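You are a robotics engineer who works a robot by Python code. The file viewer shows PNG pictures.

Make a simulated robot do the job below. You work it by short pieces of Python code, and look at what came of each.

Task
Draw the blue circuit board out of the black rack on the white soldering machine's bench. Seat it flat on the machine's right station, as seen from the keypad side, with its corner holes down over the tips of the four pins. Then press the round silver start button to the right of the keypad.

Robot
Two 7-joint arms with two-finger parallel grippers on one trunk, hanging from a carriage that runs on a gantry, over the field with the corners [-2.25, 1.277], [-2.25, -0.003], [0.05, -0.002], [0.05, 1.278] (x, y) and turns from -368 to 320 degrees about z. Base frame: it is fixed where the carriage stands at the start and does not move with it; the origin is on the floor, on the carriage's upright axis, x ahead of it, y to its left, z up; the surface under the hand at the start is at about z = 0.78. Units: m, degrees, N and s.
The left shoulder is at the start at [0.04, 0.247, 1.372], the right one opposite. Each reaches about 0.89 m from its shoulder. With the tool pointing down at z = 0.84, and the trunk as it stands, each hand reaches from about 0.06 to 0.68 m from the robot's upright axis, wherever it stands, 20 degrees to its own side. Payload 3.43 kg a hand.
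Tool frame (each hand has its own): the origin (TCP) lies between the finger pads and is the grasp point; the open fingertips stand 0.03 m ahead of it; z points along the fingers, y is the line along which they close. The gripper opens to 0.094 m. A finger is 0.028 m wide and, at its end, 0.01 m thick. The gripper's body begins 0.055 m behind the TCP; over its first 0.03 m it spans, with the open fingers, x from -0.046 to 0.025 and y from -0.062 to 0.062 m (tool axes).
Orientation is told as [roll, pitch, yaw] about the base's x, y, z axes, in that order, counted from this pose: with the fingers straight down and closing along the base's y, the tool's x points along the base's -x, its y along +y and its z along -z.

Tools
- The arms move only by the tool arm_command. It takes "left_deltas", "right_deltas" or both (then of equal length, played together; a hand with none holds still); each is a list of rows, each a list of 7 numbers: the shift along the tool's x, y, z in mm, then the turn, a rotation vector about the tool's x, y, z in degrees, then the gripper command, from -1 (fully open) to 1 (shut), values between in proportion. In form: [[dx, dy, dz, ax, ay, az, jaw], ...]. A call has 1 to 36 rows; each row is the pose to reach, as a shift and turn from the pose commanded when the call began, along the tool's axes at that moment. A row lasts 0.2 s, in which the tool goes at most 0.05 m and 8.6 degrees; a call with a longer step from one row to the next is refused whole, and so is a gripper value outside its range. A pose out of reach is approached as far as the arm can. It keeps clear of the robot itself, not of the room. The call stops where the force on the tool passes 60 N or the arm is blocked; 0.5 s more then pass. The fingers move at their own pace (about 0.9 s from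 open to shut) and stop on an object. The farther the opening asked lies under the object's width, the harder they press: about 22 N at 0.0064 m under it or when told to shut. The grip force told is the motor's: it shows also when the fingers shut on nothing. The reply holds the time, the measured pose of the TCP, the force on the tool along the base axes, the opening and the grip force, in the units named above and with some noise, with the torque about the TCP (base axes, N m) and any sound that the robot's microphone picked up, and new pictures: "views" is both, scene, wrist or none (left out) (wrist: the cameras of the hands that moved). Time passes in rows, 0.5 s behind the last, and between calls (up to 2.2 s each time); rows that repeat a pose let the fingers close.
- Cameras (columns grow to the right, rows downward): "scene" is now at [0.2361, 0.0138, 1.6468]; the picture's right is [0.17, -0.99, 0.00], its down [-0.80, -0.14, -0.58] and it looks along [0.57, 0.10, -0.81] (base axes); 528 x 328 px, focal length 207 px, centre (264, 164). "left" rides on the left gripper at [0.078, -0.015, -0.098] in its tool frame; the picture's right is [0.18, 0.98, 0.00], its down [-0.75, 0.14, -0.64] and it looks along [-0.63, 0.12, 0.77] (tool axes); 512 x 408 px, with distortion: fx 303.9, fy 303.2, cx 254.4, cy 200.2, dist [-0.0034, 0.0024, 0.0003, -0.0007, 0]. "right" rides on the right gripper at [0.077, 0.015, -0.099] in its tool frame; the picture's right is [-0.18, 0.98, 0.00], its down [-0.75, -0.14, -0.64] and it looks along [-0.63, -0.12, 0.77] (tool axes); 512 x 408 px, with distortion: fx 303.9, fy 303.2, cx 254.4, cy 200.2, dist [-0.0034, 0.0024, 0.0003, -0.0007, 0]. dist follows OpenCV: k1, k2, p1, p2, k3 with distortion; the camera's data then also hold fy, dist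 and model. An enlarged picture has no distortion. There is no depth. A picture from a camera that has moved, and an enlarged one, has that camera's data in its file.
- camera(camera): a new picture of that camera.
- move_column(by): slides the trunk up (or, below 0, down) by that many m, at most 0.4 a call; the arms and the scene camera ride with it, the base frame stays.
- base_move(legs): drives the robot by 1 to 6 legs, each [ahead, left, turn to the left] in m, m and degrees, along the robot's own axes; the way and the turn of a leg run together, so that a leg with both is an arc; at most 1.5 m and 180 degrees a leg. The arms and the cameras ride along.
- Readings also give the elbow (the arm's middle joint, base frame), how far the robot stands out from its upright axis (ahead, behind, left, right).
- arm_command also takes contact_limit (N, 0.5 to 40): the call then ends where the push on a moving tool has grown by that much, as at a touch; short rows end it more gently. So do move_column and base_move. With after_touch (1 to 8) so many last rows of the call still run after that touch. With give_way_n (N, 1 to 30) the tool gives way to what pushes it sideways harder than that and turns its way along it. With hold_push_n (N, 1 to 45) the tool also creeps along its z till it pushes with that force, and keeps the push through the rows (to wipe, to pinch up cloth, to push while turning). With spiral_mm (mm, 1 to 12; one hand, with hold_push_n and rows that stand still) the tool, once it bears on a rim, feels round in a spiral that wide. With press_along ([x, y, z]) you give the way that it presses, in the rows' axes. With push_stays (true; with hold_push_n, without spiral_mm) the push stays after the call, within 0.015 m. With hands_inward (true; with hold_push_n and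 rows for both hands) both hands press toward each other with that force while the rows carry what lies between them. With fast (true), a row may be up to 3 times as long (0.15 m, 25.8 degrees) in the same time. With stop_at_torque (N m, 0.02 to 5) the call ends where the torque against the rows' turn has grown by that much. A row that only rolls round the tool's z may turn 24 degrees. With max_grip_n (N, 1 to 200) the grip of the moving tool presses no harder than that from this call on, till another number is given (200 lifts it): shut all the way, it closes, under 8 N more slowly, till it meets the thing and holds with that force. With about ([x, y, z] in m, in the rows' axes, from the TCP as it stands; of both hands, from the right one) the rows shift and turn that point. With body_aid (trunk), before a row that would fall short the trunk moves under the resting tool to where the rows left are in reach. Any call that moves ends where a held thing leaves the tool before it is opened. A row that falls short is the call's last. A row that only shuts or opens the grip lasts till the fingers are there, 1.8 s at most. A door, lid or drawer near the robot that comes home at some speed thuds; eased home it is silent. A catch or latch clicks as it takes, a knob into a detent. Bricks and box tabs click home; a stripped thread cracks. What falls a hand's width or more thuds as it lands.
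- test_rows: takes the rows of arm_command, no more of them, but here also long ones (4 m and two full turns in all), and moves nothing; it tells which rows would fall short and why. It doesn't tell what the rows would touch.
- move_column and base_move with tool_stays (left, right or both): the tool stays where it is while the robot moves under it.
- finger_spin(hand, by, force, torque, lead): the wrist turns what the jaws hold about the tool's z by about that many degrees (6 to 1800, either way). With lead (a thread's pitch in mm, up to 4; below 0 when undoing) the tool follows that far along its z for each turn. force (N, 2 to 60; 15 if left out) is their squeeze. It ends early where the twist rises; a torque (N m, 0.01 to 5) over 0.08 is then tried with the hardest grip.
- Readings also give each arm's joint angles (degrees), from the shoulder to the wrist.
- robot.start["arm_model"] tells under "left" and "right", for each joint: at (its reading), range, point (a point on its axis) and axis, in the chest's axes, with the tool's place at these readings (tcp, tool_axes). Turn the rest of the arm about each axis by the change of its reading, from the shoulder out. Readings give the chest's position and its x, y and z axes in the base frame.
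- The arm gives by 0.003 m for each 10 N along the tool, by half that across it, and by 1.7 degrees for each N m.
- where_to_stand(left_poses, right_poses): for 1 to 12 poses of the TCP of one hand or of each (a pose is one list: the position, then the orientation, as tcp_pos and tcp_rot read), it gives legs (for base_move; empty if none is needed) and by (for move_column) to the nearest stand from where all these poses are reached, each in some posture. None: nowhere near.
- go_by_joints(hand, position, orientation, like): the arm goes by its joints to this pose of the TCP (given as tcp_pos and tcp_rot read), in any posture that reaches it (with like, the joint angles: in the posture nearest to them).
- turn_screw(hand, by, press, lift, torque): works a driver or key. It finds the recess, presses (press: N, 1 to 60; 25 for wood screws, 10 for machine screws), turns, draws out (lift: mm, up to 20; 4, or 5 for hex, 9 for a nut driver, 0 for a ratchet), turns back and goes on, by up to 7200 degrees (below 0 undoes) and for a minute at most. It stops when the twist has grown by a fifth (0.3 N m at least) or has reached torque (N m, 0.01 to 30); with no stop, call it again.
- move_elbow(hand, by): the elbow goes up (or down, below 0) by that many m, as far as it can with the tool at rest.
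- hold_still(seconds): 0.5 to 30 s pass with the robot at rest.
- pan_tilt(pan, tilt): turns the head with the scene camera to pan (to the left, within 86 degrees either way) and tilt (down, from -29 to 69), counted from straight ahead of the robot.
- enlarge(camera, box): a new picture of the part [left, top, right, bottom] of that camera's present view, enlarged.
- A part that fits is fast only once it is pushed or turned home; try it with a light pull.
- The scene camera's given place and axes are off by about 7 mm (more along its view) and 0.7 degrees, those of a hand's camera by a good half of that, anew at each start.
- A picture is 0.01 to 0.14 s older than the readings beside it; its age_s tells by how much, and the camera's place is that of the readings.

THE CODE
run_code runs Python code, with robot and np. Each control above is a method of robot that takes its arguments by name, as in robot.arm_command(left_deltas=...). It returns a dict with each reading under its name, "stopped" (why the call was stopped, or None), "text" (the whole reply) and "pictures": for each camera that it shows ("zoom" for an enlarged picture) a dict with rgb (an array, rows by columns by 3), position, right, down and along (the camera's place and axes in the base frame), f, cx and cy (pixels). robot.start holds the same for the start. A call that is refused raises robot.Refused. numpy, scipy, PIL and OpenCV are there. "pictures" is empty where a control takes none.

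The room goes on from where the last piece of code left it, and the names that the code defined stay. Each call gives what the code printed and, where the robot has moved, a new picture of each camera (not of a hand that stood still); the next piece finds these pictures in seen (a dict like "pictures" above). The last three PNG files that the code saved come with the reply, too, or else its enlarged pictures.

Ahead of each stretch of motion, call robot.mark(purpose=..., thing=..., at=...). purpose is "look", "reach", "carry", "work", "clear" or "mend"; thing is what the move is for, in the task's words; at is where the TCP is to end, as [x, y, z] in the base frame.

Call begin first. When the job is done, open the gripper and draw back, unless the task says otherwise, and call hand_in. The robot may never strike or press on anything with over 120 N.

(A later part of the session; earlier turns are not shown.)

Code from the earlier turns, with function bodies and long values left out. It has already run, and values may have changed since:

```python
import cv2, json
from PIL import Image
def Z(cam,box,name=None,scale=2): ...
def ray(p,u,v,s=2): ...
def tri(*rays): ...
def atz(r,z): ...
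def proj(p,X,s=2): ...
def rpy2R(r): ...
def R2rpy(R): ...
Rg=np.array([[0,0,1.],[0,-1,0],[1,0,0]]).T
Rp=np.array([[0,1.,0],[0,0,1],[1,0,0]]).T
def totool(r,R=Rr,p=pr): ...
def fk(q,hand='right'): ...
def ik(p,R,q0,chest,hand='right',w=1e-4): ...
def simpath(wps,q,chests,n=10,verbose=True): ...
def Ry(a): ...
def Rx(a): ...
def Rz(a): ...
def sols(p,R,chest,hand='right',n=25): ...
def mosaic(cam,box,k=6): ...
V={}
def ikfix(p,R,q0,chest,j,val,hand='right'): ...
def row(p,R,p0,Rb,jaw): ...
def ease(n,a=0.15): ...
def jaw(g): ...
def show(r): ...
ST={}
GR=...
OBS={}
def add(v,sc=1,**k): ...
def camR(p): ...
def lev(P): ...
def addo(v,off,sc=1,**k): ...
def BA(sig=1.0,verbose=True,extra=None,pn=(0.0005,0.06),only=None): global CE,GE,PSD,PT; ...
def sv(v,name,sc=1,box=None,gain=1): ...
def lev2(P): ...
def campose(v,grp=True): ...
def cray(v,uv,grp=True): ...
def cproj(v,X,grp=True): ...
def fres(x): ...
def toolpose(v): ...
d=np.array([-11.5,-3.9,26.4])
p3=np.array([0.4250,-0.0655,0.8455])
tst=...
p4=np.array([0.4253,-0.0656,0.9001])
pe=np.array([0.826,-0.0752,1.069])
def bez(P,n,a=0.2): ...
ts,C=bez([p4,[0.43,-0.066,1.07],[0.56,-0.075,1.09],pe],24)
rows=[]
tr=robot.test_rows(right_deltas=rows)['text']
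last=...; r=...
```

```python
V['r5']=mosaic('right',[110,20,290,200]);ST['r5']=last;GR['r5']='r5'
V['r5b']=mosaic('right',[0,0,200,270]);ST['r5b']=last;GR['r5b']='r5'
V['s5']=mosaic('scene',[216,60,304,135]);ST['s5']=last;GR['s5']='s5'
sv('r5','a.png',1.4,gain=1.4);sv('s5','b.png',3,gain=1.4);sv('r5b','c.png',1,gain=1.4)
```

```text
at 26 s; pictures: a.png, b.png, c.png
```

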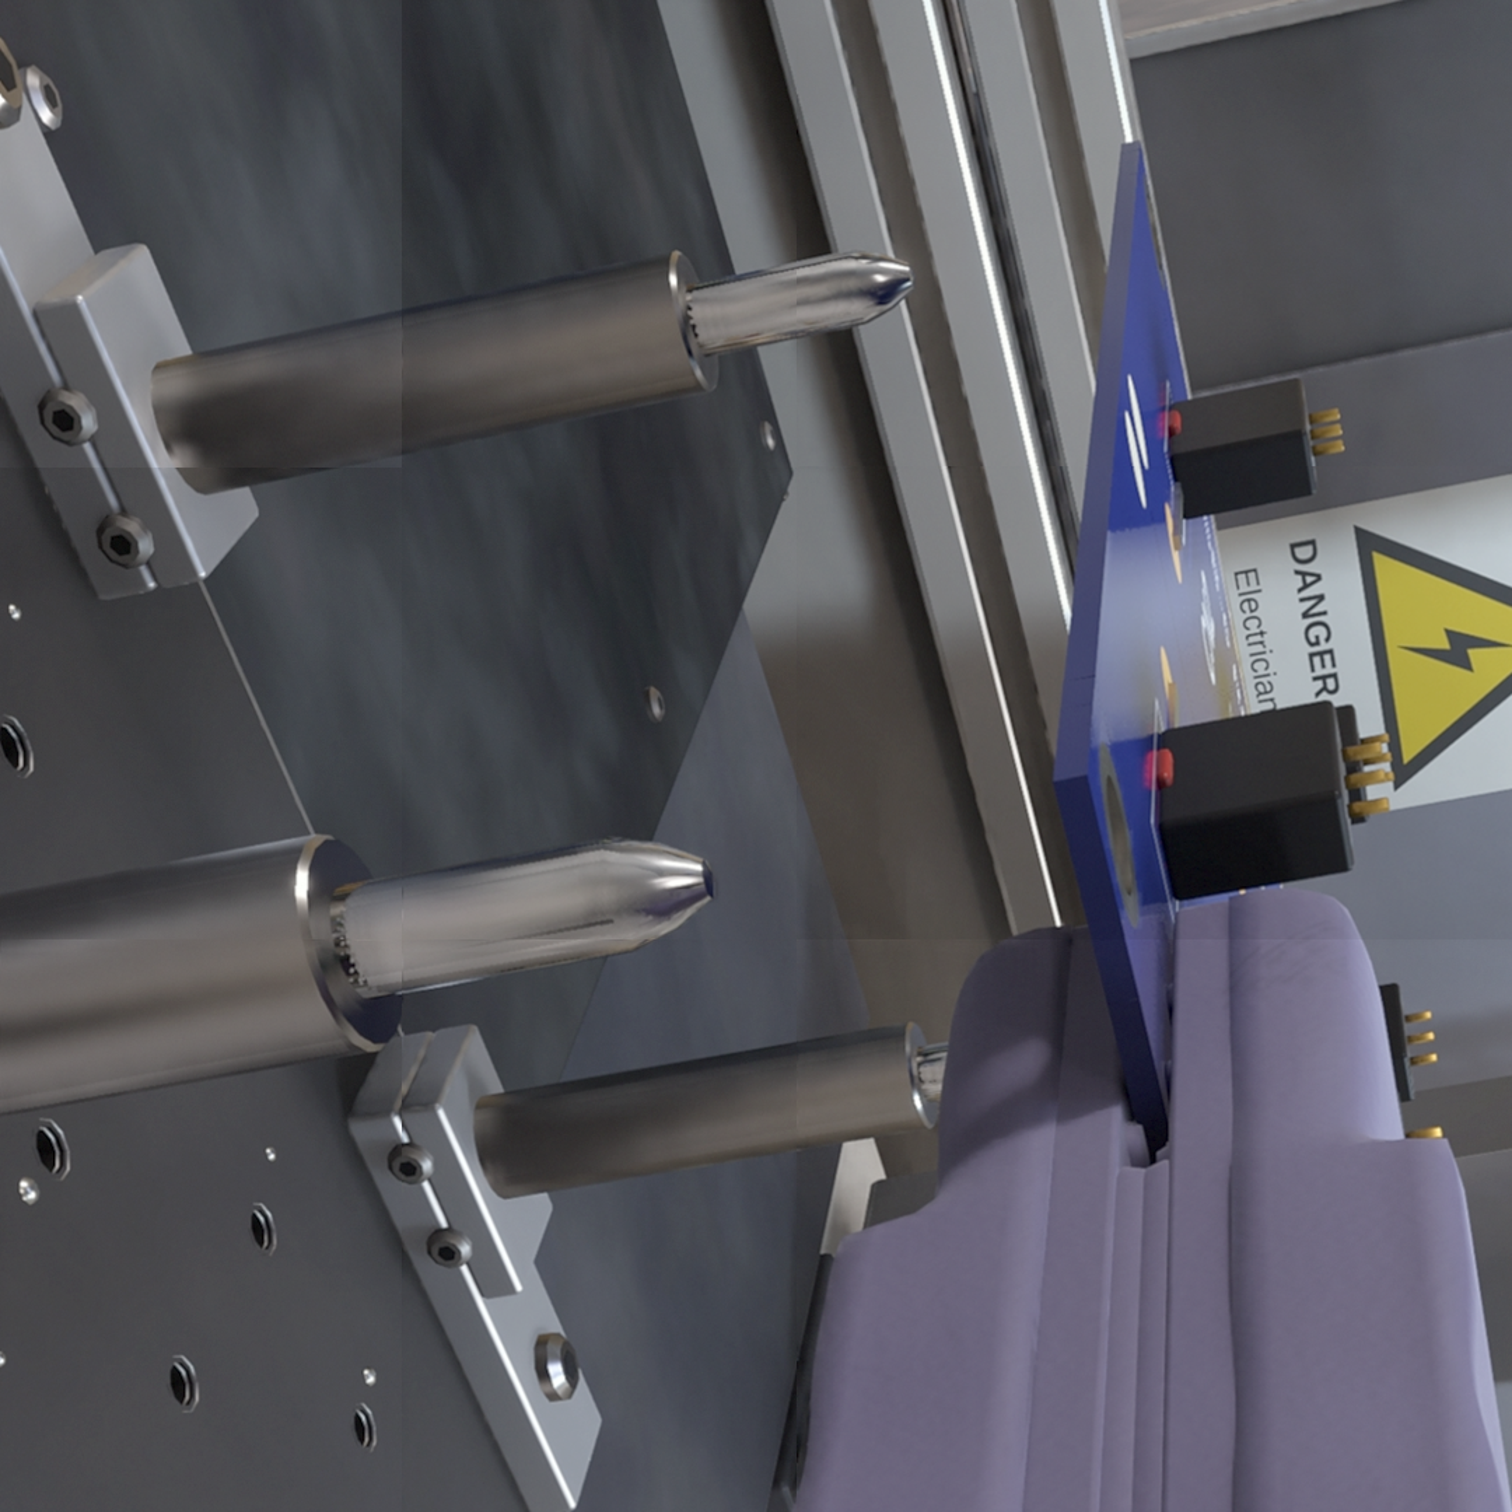

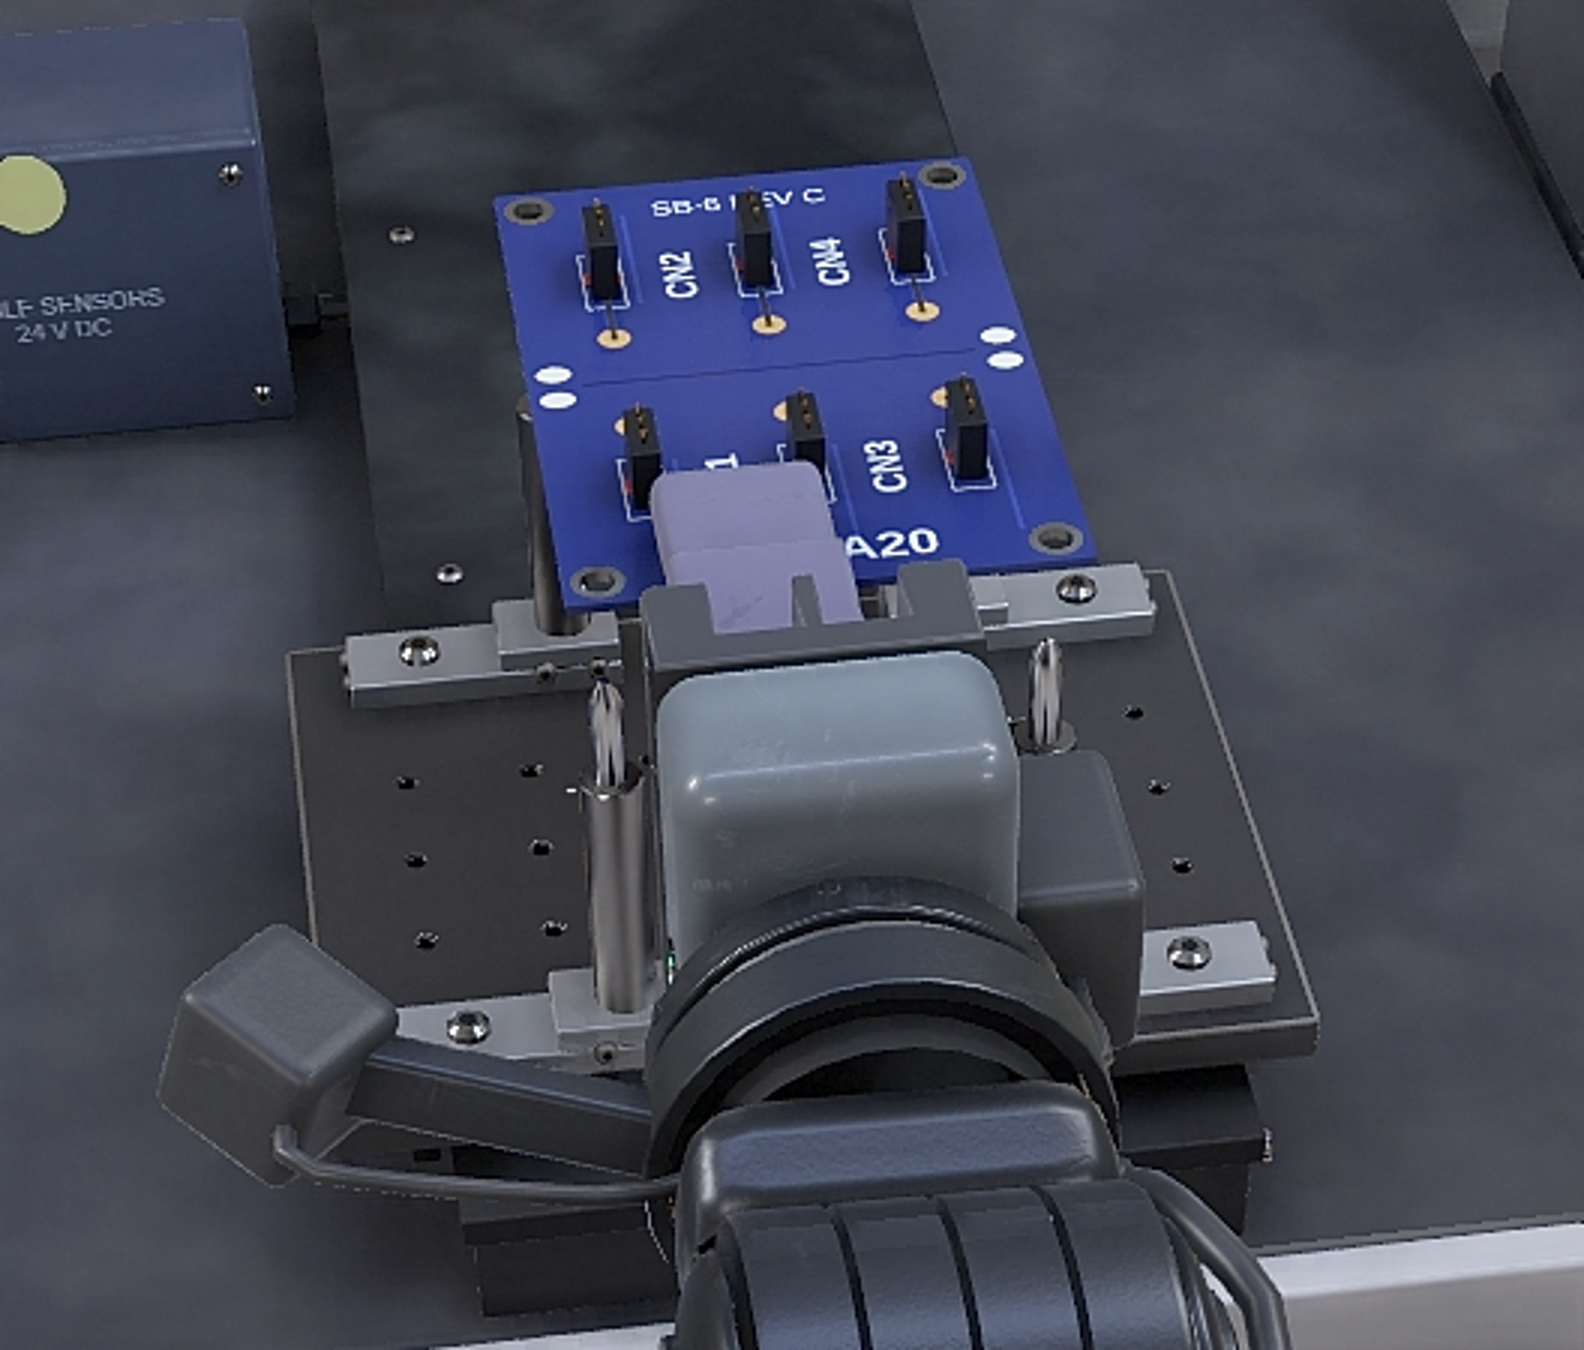

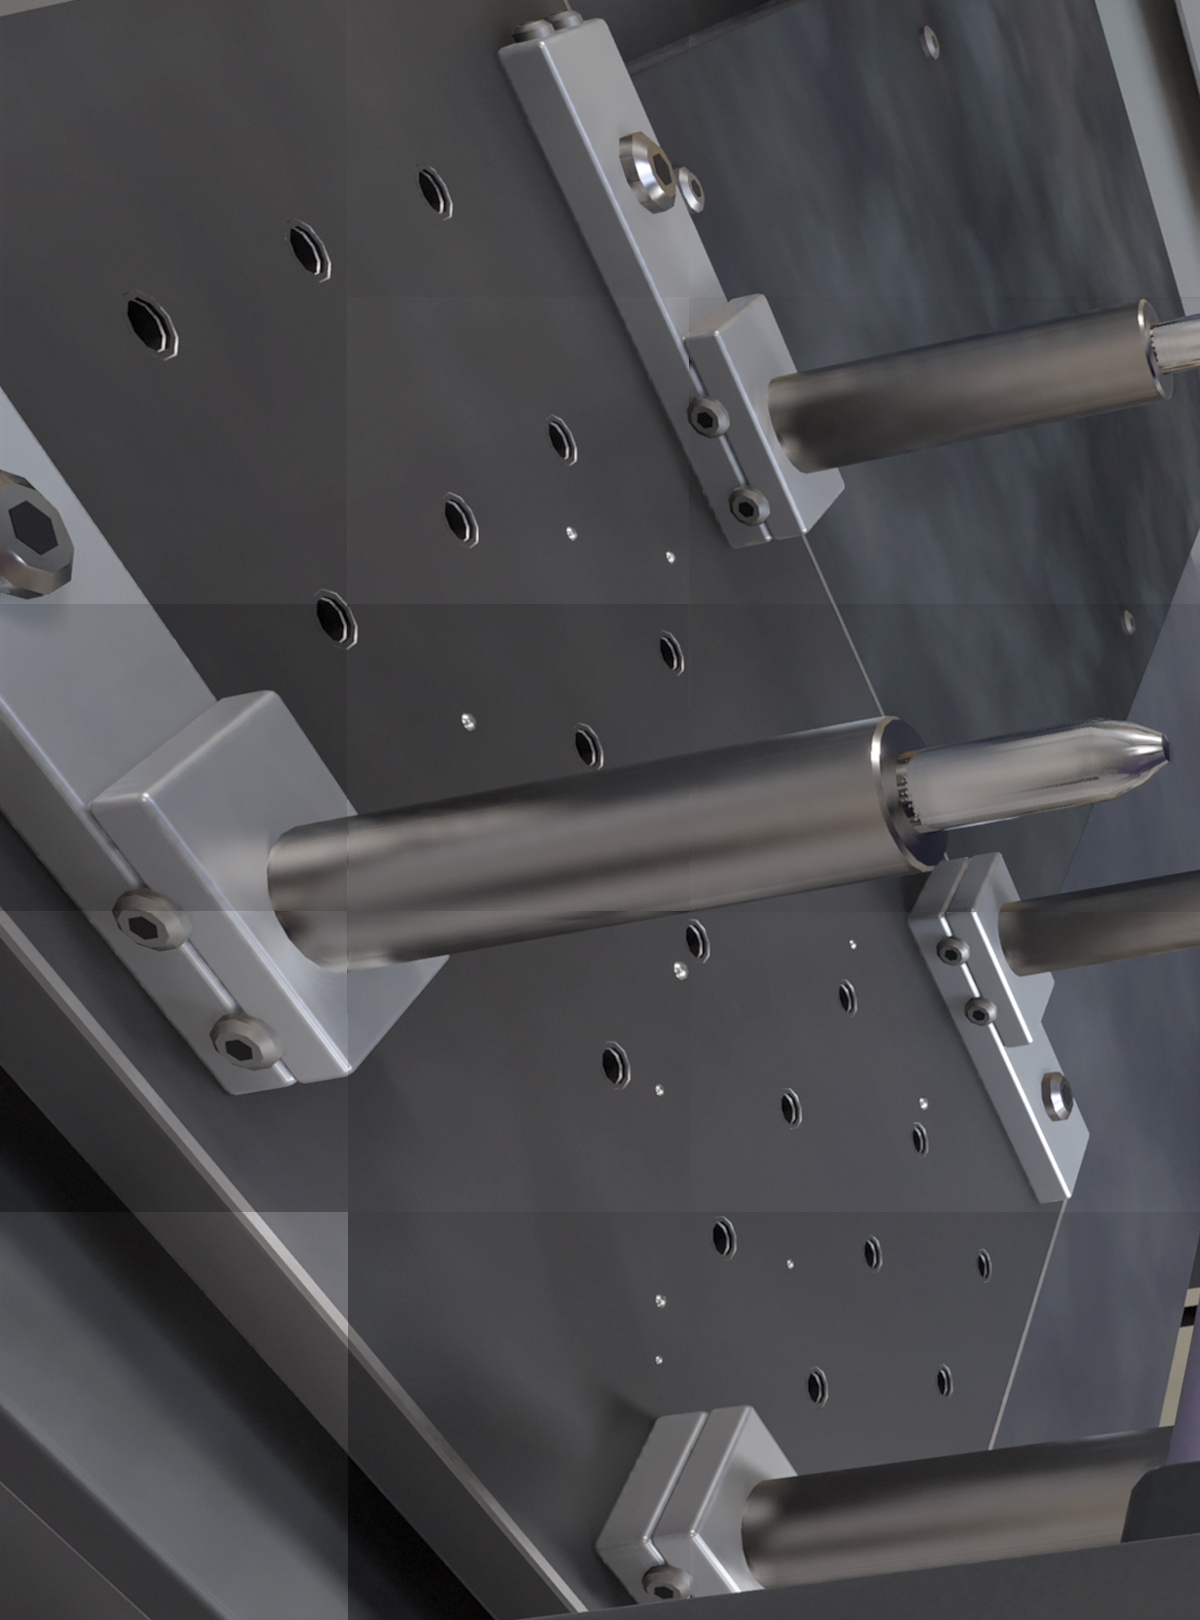

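```python
add('r5',1.4,tFL=(708,878),tBL=(909,276),sFL=(351,942),sBL=(695,321),sBR=(923,1075),B5FL=(1119,836),B5BL=(1159,234),B5cN=(1088,777),B5cF=(1141,141),sc1=(768,435),B5w1=(1138,425),B5w2=(1137,459))
add('r5b',ph1=(150,325),ph2=(307,251),ph3=(434,191),ph4=(335,619),ph5=(459,520),ph6=(561,440),ph7=(817,1387),ph8=(944,1380),sc2=(691,189),sp1=(468,721),sp2=(680,970),sp3=(659,1090),sp4=(923,1103),sp5=(660,1301))
add('s5',3,tFL=(604,680),tFR=(1047,639),B5FL=(597.5,581.5),B5BL=(528,210.5),B5cN=(565,606),B5cF=(494,196),sc1=(402,235),sc2=(449,574),ph1=(427,941),ph2=(416,860),ph3=(407,782),ph4=(554,928),ph5=(541,848),ph6=(531,770),plFR=(1318,1019),plBL=(286,655),plBR=(1168,571),sFL=(612,781),B5w1=(553,375),B5w2=(558,400),sp1=(572,790))
add('s2',2,ph1=(297,508),ph2=(290,454),ph3=(284,402),ph4=(382,499),ph5=(373,445),ph6=(366,394),ph7=(635,474),sc1=(280,37),sc2=(312,263),sp1=(394,407),sp2=(497,436),sp3=(544,442),sp4=(594,356),sp5=(630,508))
del OBS[('r5b','sp5')];del OBS[('r5b','sp3')]
def lev3(P):
    o=list(lev(P))
    for k in ('FL','FR','BL','BR'): o+=list((P['t'+k]-P['s'+k])[:2]/0.0001)
    o+=list((P['tFL']-P['tFR']-P['tBL']+P['tBR'])/0.0001)
    a=P['tBL']-P['tFL'];b=P['tFL']-P['tFR'];o.append(a@b/np.linalg.norm(a)/0.0001)
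    o.append((np.linalg.norm(P['B5BL']-P['B5FL'])-np.linalg.norm(a))/0.0001)
    z=np.array([P['ph%d'%i][2] for i in range(1,8)]);o+=list((z-z.mean())/0.0001)
    return np.array(o)
BA(extra=lev3,only=('B','t','s','btn'),pn=(0.001,0.08))
print(toolpose('r5'))
for k in ('FL','BL'): print(k,1000*(PT['t'+k]-PT['B5'+k]))
for k,uv,zk in (('FR',(1056,538),'FL'),('BR',(941,175.5),'BL')):
    h=atz(cray('s5',np.array(uv)/3),PT['B5'+zk][2]);print(k,h,1000*(PT['t'+k]-h))
```

```text
F [0.0139 0.0006 0.0296] rms 6.474974661834242 {('s2', 'ph7'): [34.2, -4.7], ('s2', 'sc1'): [86.9, 1.1], ('s2', 'sp1'): [1.0, 38.8], ('s2', 'sp2'): [0.8, 9.2], ('s2', 'sp4'): [1.0, 14.8], ('r5', 'sBR'): [-0.6, 2.7], ('s5', 'sc1'): [86.4, 0.9], ('s5', 'sp1'): [0.9, 38.7], ('zf', 'f', -1, 1): [-0.4, -4.8], ('r1', 'f', 1, 1): [2.9, 0.1], ('r2', 'f', 1, 1): [-3.1, -0.6]}
s [ 2.4714 -2.918  18.2534  0.6204  0.104   0.6437] sd [1.02 1.56 1.17 0.11 0.08 0.08]
r [ 1.2262  1.0457 -5.9299 -0.0893 -0.042   0.2438] sd [0.63 0.7  0.89 0.06 0.05 0.07]
l [ 2.1697  4.5079 -0.9645 -0.2705  0.0018 -0.3124] sd [1.47 1.94 1.41 0.18 0.12 0.11]
l0 [ 0.13  0.25 -0.03 -0.01  0.   -0.01]
r0 [-0.06 -0.01  0.19  0.01  0.06  0.07]
r1 [ 1.34 -0.19  0.07  0.03 -0.03  0.01]
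r2 [-1.93 -1.01 -1.36 -0.06 -0.04 -0.1 ]
r5 [0.42 1.44 0.77 0.01 0.01 0.02]
s0 [ 0.47 -0.08  0.33  0.01  0.02 -0.01]
s1 [-0.07  0.26 -0.06  0.01  0.   -0.02]
s2 [-0.29 -0.23 -0.29 -0.01  0.01 -0.  ]
s5 [-0.06 -0.    0.12 -0.   -0.03  0.04]
B5BL [ 0.9561 -0.0499  1.0701] [1.4 0.7 0.6]
B5FL [ 0.8388 -0.0499  1.0698] [1.3 0.6 0.6]
B5cF [ 0.9624 -0.0439  1.0697] [1.7 0.7 0.6]
B5cN [ 0.833  -0.0442  1.0698] [1.4 0.7 0.6]
B5w1 [ 0.9015 -0.0491  1.0697] [1.6 0.7 0.6]
B5w2 [ 0.8936 -0.0489  1.0698] [1.5 0.7 0.6]
btn [ 0.7743 -0.2545  0.8877] [1.1 0.5 0.7]
btnL [0.7753 0.3596 0.8877] [1.3 1.  0.7]
sBL [ 0.9599 -0.0499  1.0284] [1.3 0.6 0.6]
sBR [ 0.96   -0.1272  1.0284] [1.2 0.6 0.6]
sFL [ 0.8427 -0.0498  1.0285] [1.1 0.5 0.6]
sFR [ 0.8426 -0.1273  1.0284] [1.  0.5 0.6]
sc1 [ 1.0401 -0.0815  1.0144] [2.3 0.8 0.8]
sc2 [ 1.0117 -0.0286  0.9582] [2.9 0.7 1.4]
slotN [ 0.4336 -0.0651  0.8267] [0.8 0.2 0.5]
sp1 [ 0.8535 -0.0422  0.9923] [2.  0.7 1.4]
sp2 [ 0.8649 -0.0724  0.9901] [1.9 1.  1.2]
sp4 [ 0.8832 -0.1031  0.9963] [1.8 1.1 1. ]
tBL [ 0.9599 -0.0499  1.048 ] [1.3 0.6 0.6]
tBR [ 0.9599 -0.1273  1.0481] [1.2 0.6 0.6]
tFL [ 0.8426 -0.0499  1.0481] [1.  0.5 0.6]
tFR [ 0.8426 -0.1273  1.0482] [1.  0.5 0.6]
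(array([ 0.8255, -0.0766,  1.0686]), array([[-0.005 , -0.0026,  1.    ],
       [ 1.    , -0.0011,  0.005 ],
       [ 0.001 ,  1.    ,  0.0026]]))
FL [  3.8744   0.019  -21.7925]
BL [  3.8797  -0.0296 -22.1915]
FR [ 0.8393 -0.1275  1.0698] [  3.3022   0.2863 -21.6709]
BR [ 0.9555 -0.127   1.0701] [  4.4636  -0.3152 -22.0589]
at 26 s; pictures: none, as the robot has not moved
```

```python
for k in list(OBS):
    if k[1] in ('sc1','sp1','sp2','sp3','sp4','sp5','ph7','ph8'): del OBS[k]
def lev3(P):
    o=list(lev(P))
    for k in ('FL','FR','BL','BR'): o+=list((P['t'+k]-P['s'+k])[:2]/0.0001)
    o+=list((P['tFL']-P['tFR']-P['tBL']+P['tBR'])/0.0001)
    a=P['tBL']-P['tFL'];b=P['tFL']-P['tFR'];o.append(a@b/np.linalg.norm(a)/0.0001)
    o.append((np.linalg.norm(P['B5BL']-P['B5FL'])-np.linalg.norm(a))/0.0001)
    z=np.array([P['ph%d'%i][2] for i in range(1,7)]);o+=list((z-z.mean())/0.0001)
    return np.array(o)
BA(extra=lev3,only=('B','t','s','btn'),pn=(0.001,0.08))
print(toolpose('r5'))
for k in ('FL','BL'): print(k,1000*(PT['t'+k]-PT['B5'+k]))
for k,uv,zk in (('FR',(1056,538),'FL'),('BR',(941,175.5),'BL')):
    h=atz(cray('s5',np.array(uv)/3),PT['B5'+zk][2]);print(k,h,1000*(PT['t'+k]-h))
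```

```text
F [0.0139 0.0007 0.0296] rms 0.5881608801825412 {('zf', 'f', -1, 1): [-1.0, -4.6], ('r1', 'f', 1, 1): [3.1, 0.5], ('r2', 'f', 1, 1): [-3.0, -0.8]}
s [ 2.5718 -2.428  17.7996  0.6789  0.0735  0.5801] sd [1.01 1.55 1.17 0.11 0.08 0.08]
r [ 1.3857  0.8385 -6.499  -0.151  -0.0788  0.2095] sd [0.63 0.7  0.88 0.06 0.06 0.07]
l [ 2.4258  4.4627 -1.2354 -0.3184  0.0436 -0.3626] sd [1.47 1.94 1.41 0.18 0.12 0.11]
l0 [ 0.15  0.25 -0.03 -0.01  0.   -0.01]
r0 [-0.21  0.07  0.46  0.02  0.1   0.08]
r1 [ 1.29 -0.08  0.58  0.07 -0.03  0.01]
r2 [-1.97 -0.99 -0.82 -0.06 -0.04 -0.09]
r5 [ 0.65  1.08 -0.41 -0.03 -0.03  0.01]
s0 [ 0.4   0.    0.26  0.01  0.02 -0.  ]
s1 [-0.06  0.25 -0.14  0.   -0.   -0.01]
s2 [-0.29 -0.3  -0.18 -0.01 -0.    0.01]
s5 [ 0.    0.    0.17  0.01 -0.02  0.01]
B5BL [ 0.9569 -0.0493  1.0702] [1.4 0.7 0.6]
B5FL [ 0.8395 -0.0494  1.0701] [1.3 0.6 0.6]
B5cF [ 0.9635 -0.0433  1.0698] [1.7 0.7 0.6]
B5cN [ 0.8336 -0.0436  1.07  ] [1.4 0.7 0.6]
B5w1 [ 0.9023 -0.0484  1.0698] [1.5 0.7 0.6]
B5w2 [ 0.8944 -0.0482  1.07  ] [1.5 0.7 0.6]
btn [ 0.7753 -0.2544  0.8873] [1.  0.5 0.7]
btnL [0.7756 0.3605 0.8873] [1.3 1.  0.7]
sBL [ 0.9608 -0.0493  1.0282] [1.2 0.6 0.6]
sBR [ 0.9609 -0.1269  1.0281] [1.2 0.6 0.6]
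sFL [ 0.8434 -0.0494  1.0281] [1.  0.5 0.6]
sFR [ 0.8434 -0.127   1.0282] [1.  0.5 0.6]
sc2 [ 1.0163 -0.0282  0.9557] [2.9 0.7 1.4]
slotN [ 0.4338 -0.0651  0.8265] [0.8 0.2 0.5]
tBL [ 0.9608 -0.0493  1.0478] [1.2 0.6 0.6]
tBR [ 0.9609 -0.127   1.048 ] [1.2 0.6 0.6]
tFL [ 0.8433 -0.0494  1.0479] [1.  0.5 0.6]
tFR [ 0.8434 -0.127   1.0481] [1.  0.5 0.6]
(array([ 0.8243, -0.0753,  1.0691]), array([[-0.0035, -0.0007,  1.    ],
       [ 1.    , -0.0013,  0.0035],
       [ 0.0013,  1.    ,  0.0007]]))
FL [  3.8962   0.028  -22.1255]
BL [  3.8997  -0.0811 -22.3904]
FR [ 0.84   -0.1272  1.0701] [  3.3841   0.1923 -21.9835]
BR [ 0.9568 -0.1265  1.0702] [  4.0892  -0.4415 -22.2349]
at 26 s; pictures: none, as the robot has not moved
```

```python
robot.mark(purpose='carry',thing='blue circuit board, onto the four pins',at=[0.8285,-0.075,1.029])
d=np.array([0,-18.5,3.8])
rows=[[*map(float,d*t),0,0,0,1.0] for t in ease(6,0.3)]
r=robot.arm_command(right_deltas=rows,contact_limit=4);show(r);last=r
V['r6']=mosaic('right',[110,20,290,200]);ST['r6']=last;GR['r6']='r6'
V['s6']=mosaic('scene',[216,60,304,135]);ST['s6']=last;GR['s6']='s6'
sv('r6','a.png',1.4,gain=1.4);sv('s6','b.png',3,gain=1.4)
```

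```text
stopped None
time_s: 27.2
right_tcp_pos: [0.83, -0.0751, 1.0504]
right_tcp_rot: [90.0, 0.0, -89.8]
right_force: [0.2, 0.2, -0.7]
right_torque: [0.03, 0.03, -0.03]
right_finger_gap: 0.0013
right_grip_force: 22.1
right_joint angles: [39.6, -7.6, -22.3, 73.4, 23.7, -24.3, 88.9]
right_elbow: [0.3183, -0.1897, 0.9381]
right joints allow a turn about the tool's z of: [40.0, -360.0]
trunk travel left (down, up): [-0.33, 0.451]
robot x, y, heading: [0.0417, 0.0012, 0.1]
chest position: [0.0451, 0.002, 1.178]
head pan, tilt: [-8.0, 54.0]
at 27 s; pictures: scene, right, a.png, b.png
```

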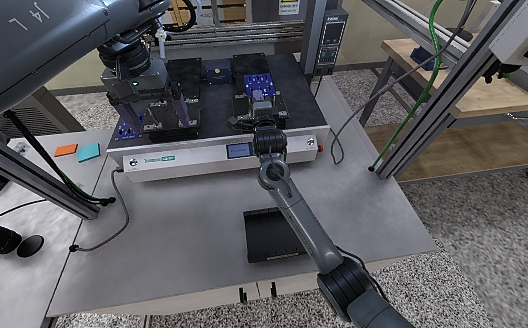

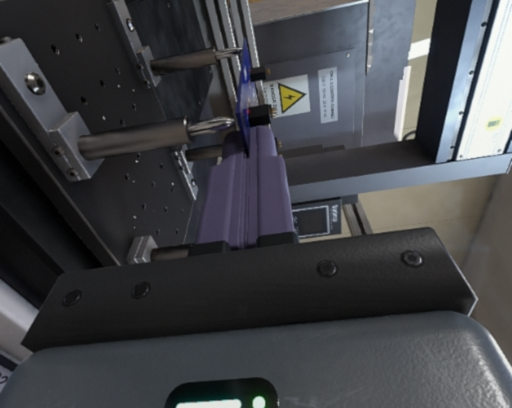

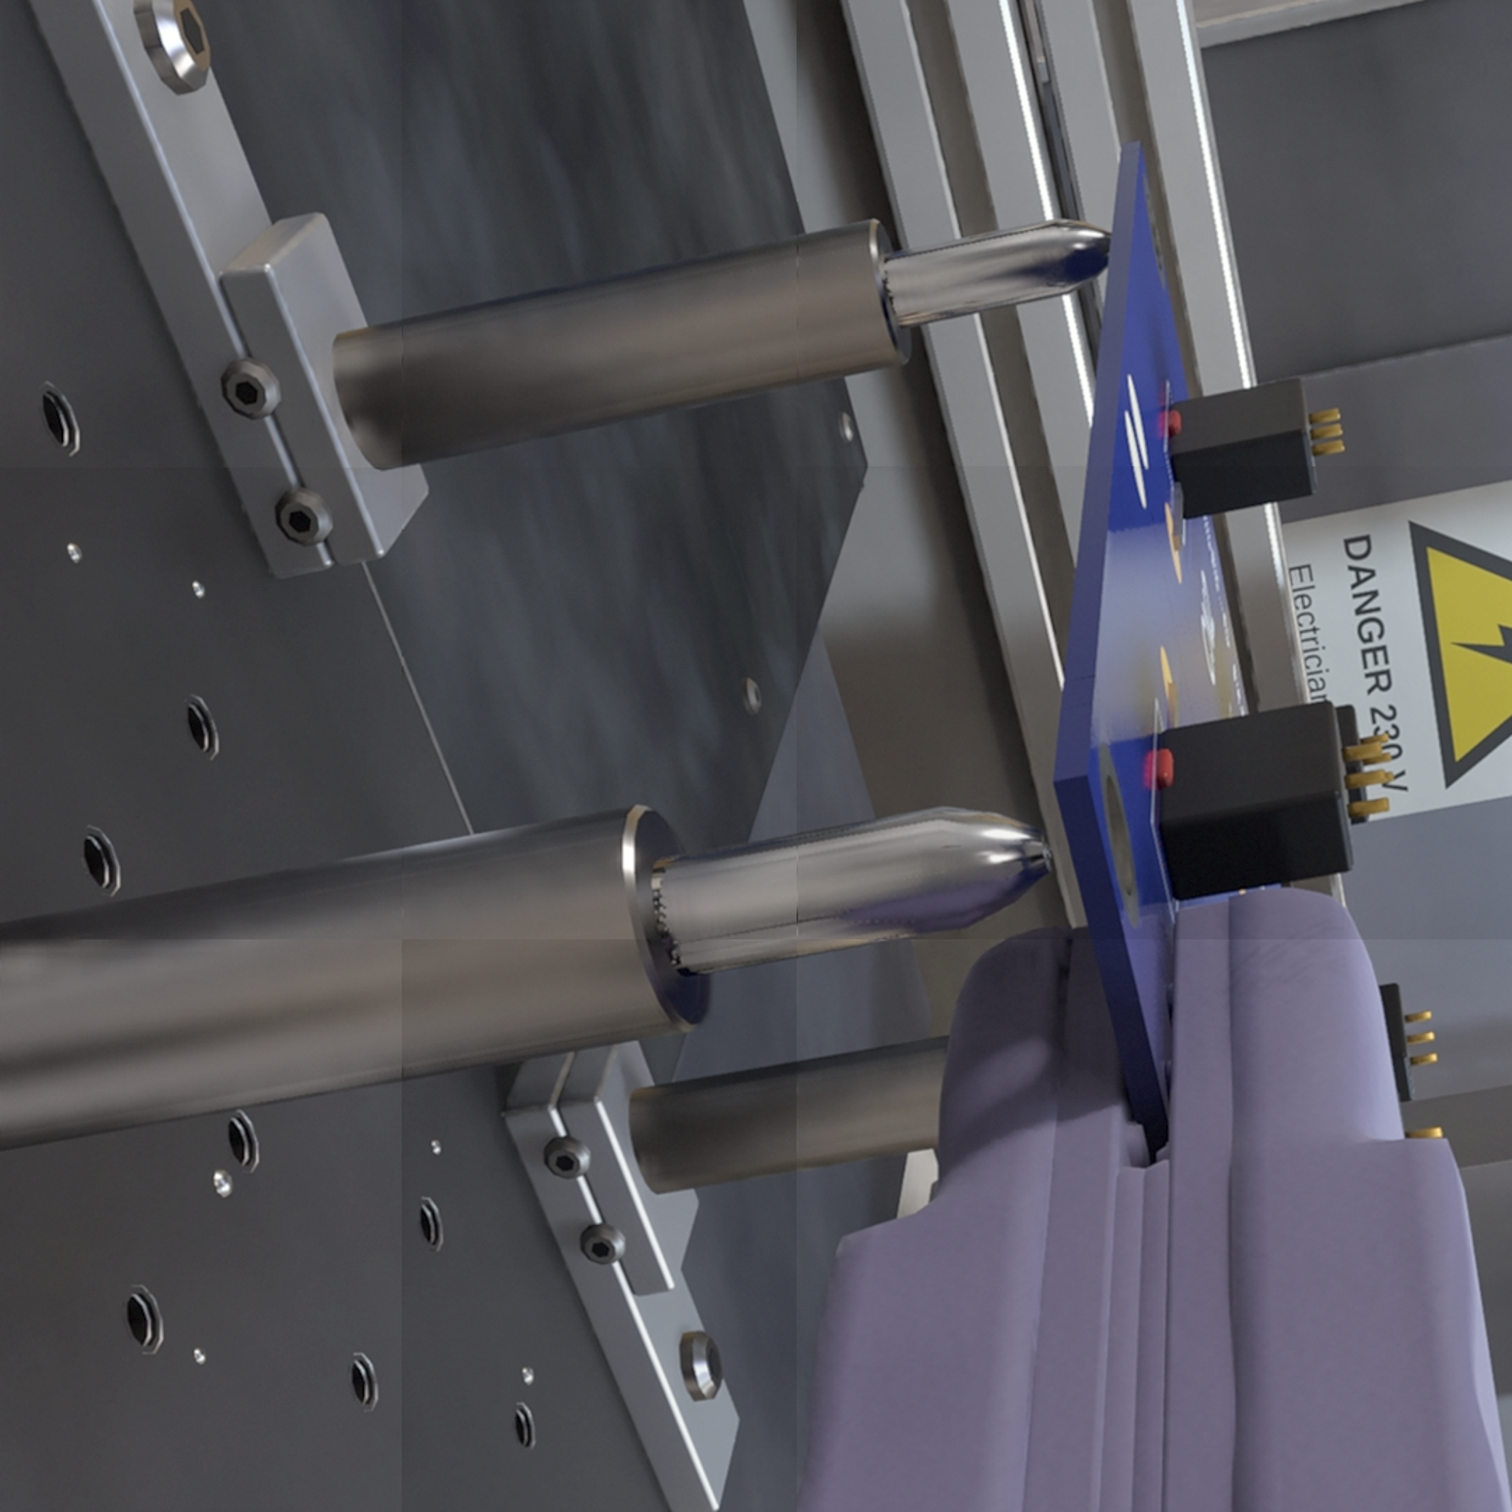

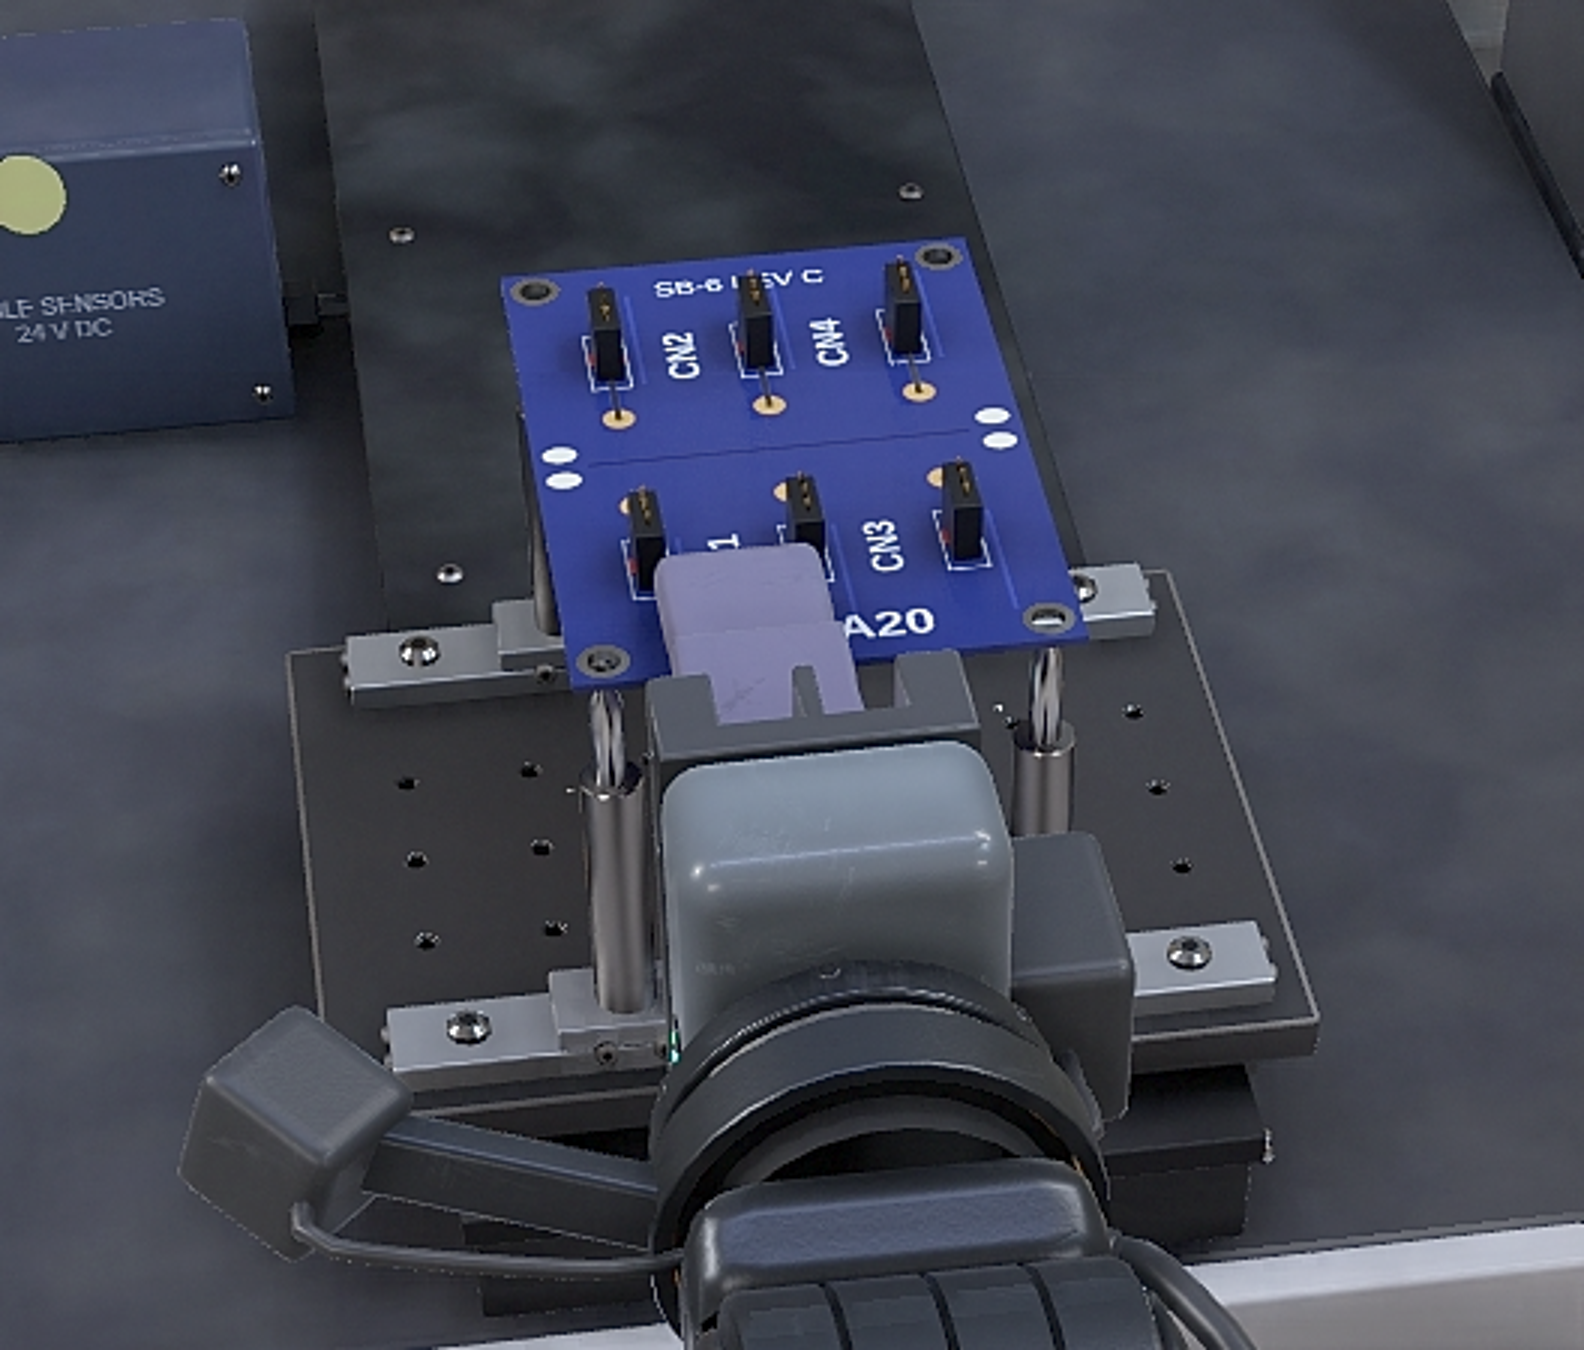

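```python
rows=[[-0.2,float(-22.2*t),0,0,0,0,1.0] for t in ease(12,0.25)]
r=robot.arm_command(right_deltas=rows,contact_limit=5);show(r);last=r
V['r7']=mosaic('right',[160,20,310,200]);ST['r7']=last;GR['r7']='r7'
V['s7']=mosaic('scene',[216,70,304,124]);ST['s7']=last;GR['s7']='s7'
sv('r7','a.png',1.4,gain=1.4);sv('s7','b.png',3,gain=1.4)
```

```text
stopped None
time_s: 29.8
right_tcp_pos: [0.8293, -0.0745, 1.0287]
right_tcp_rot: [90.0, 0.0, -89.9]
right_force: [0.2, 0.1, 1.5]
right_torque: [-0.01, -0.02, 0.02]
right_finger_gap: 0.0013
right_grip_force: 22.7
right_joint angles: [38.4, -7.0, -23.3, 71.9, 23.9, -21.8, 90.4]
right_elbow: [0.3164, -0.1897, 0.9324]
right joints allow a turn about the tool's z of: [40.0, -360.0]
trunk travel left (down, up): [-0.33, 0.451]
robot x, y, heading: [0.0417, 0.0012, 0.1]
chest position: [0.045, 0.002, 1.1782]
head pan, tilt: [-8.0, 54.0]
at 30 s; pictures: scene, right, a.png, b.png
```

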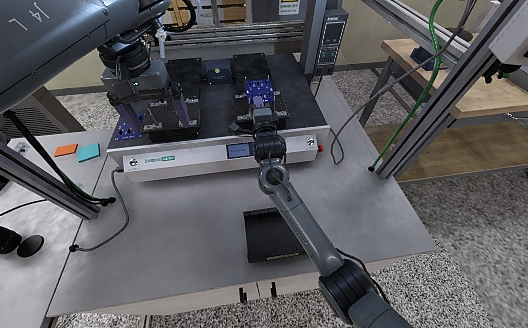

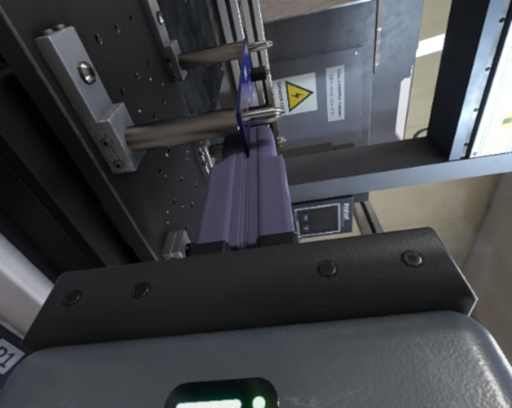

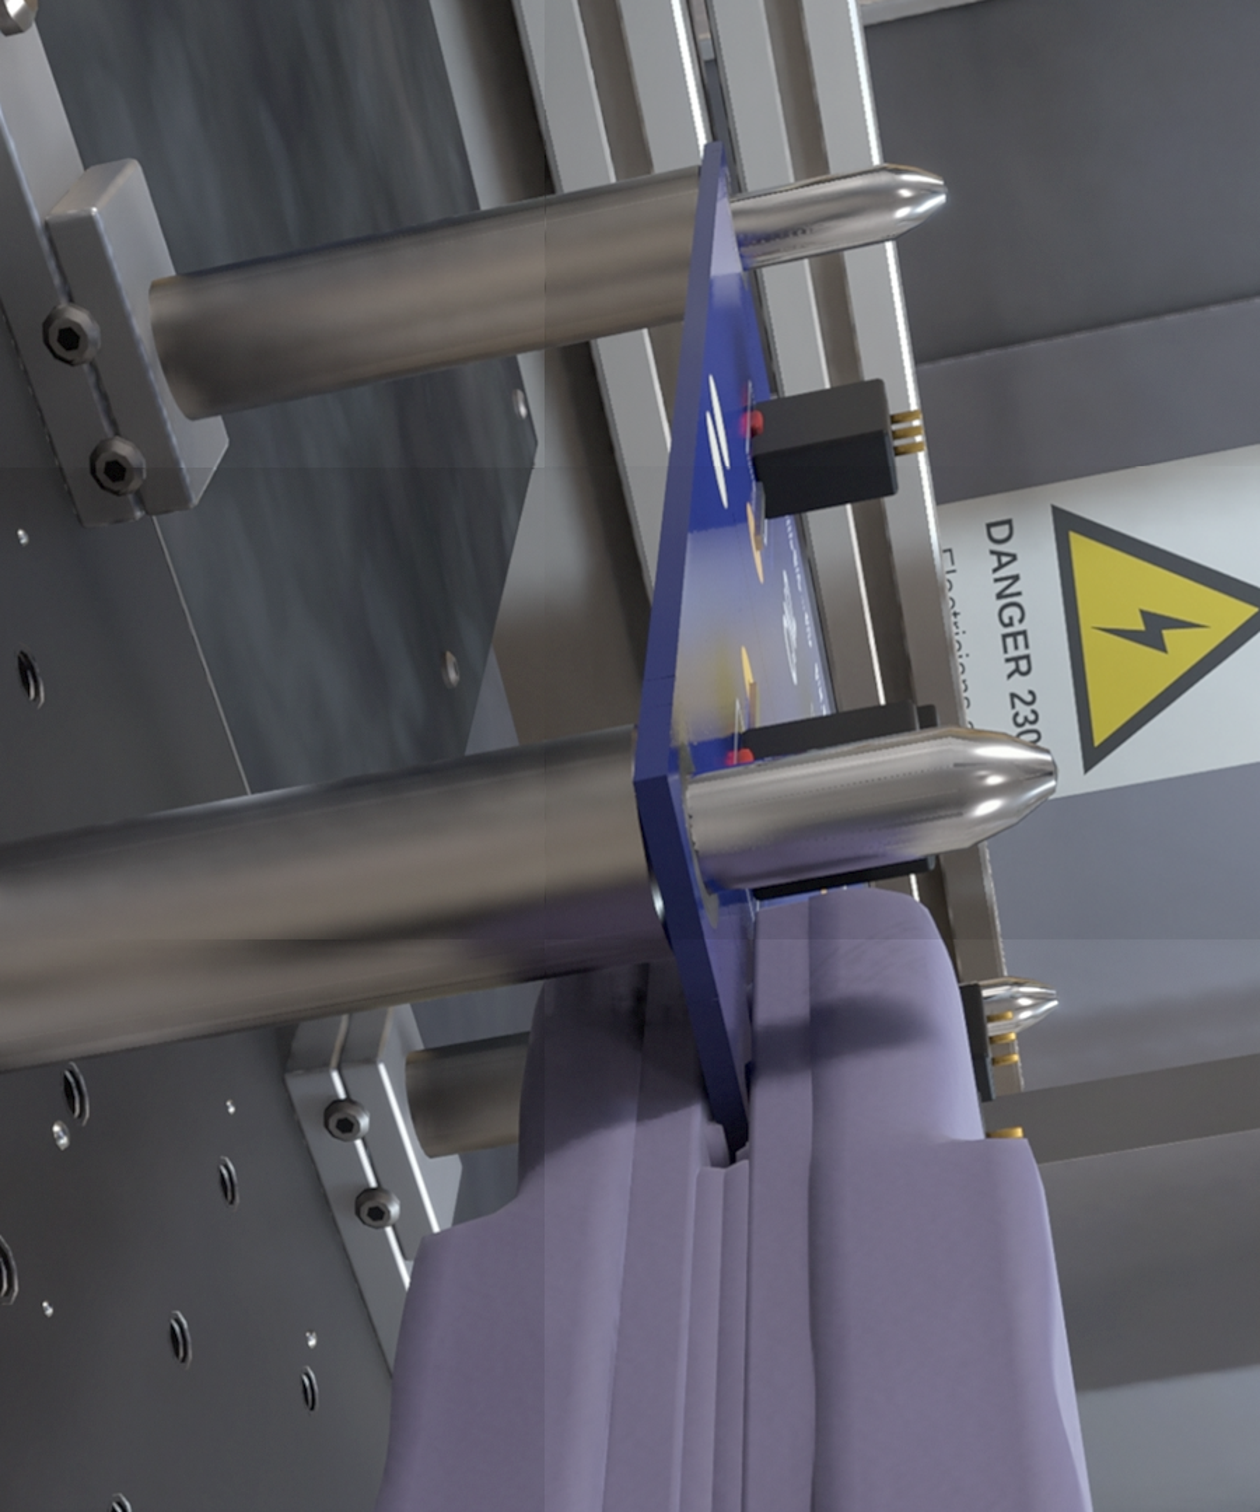

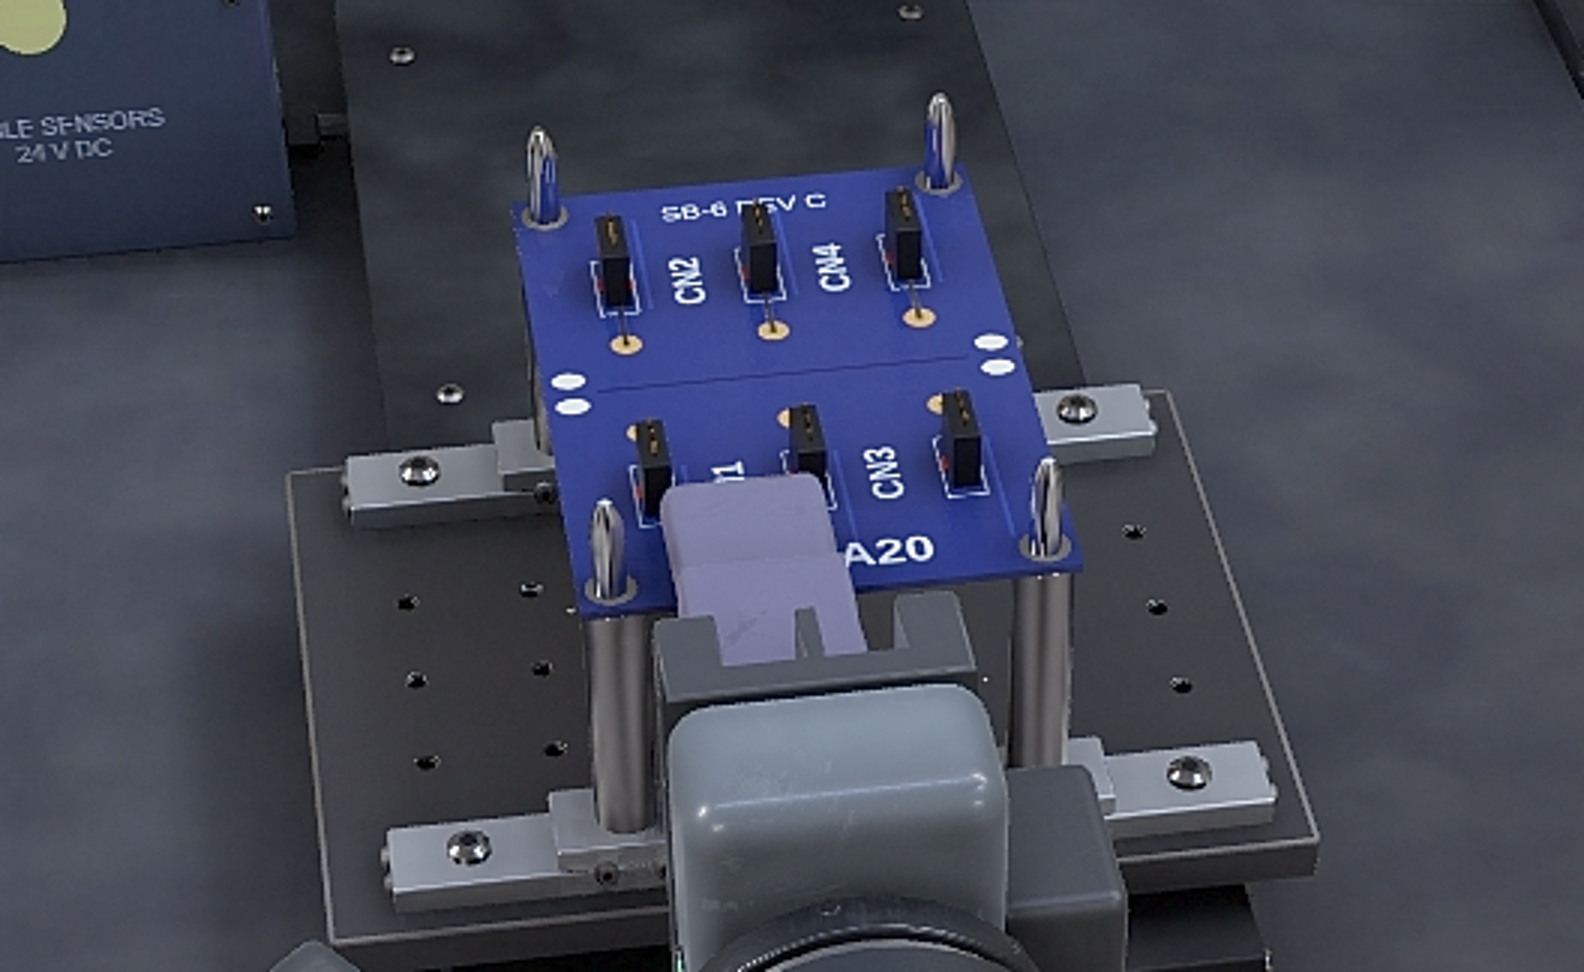

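```python
robot.mark(purpose='clear',thing='blue circuit board',at=[0.779,-0.075,1.029])
j=float(jaw(0.018))
rows=[[0,0,0,0,0,0,j]]+[[0,0.4,float(-50*t),0,0,0,j] for t in ease(6,0.3)]
r=robot.arm_command(right_deltas=rows[:1]);print(r['right_finger_gap'],r['right_force'])
if r['right_finger_gap']>0.012:
    r=robot.arm_command(right_deltas=rows[1:]);show(r);last=r
V['s8']=mosaic('scene',[216,70,335,170]);ST['s8']=last;GR['s8']='s2'
sv('s8','a.png',2,gain=1.2)
cr=[]
for v,n in (('r1b','btnL'),('r1','btn'),('r0','btn'),('l0','btnL'),('s2','btn'),('s1','btnL')):
    u=OBS[(v,n)];cr.append(cv2.resize(cv2.getRectSubPix(V[v]['rgb'],(110,110),(float(u[0]),float(u[1]))),(440,440),interpolation=cv2.INTER_CUBIC))
Image.fromarray(np.vstack([np.hstack(cr[:3]),np.hstack(cr[3:])])).save('b.png')
```

```text
0.0182 [0.1, -0.3, -0.9]
stopped None
time_s: 32.1
right_tcp_pos: [0.7796, -0.0743, 1.0279]
right_tcp_rot: [90.0, 0.0, -89.9]
right_force: [-0.8, 0.5, -0.8]
right_torque: [0.02, 0.0, -0.03]
right_finger_gap: 0.0182
right_grip_force: 0.1
right_joint angles: [31.0, -5.2, -26.1, 84.9, 27.7, -26.4, 86.8]
right_elbow: [0.2822, -0.2028, 0.9029]
right joints allow a turn about the tool's z of: [30.0, -360.0]
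trunk travel left (down, up): [-0.33, 0.451]
robot x, y, heading: [0.0418, 0.0012, 0.1]
chest position: [0.045, 0.0018, 1.1776]
head pan, tilt: [-8.0, 54.0]
at 32 s; pictures: scene, right, a.png, b.png
```

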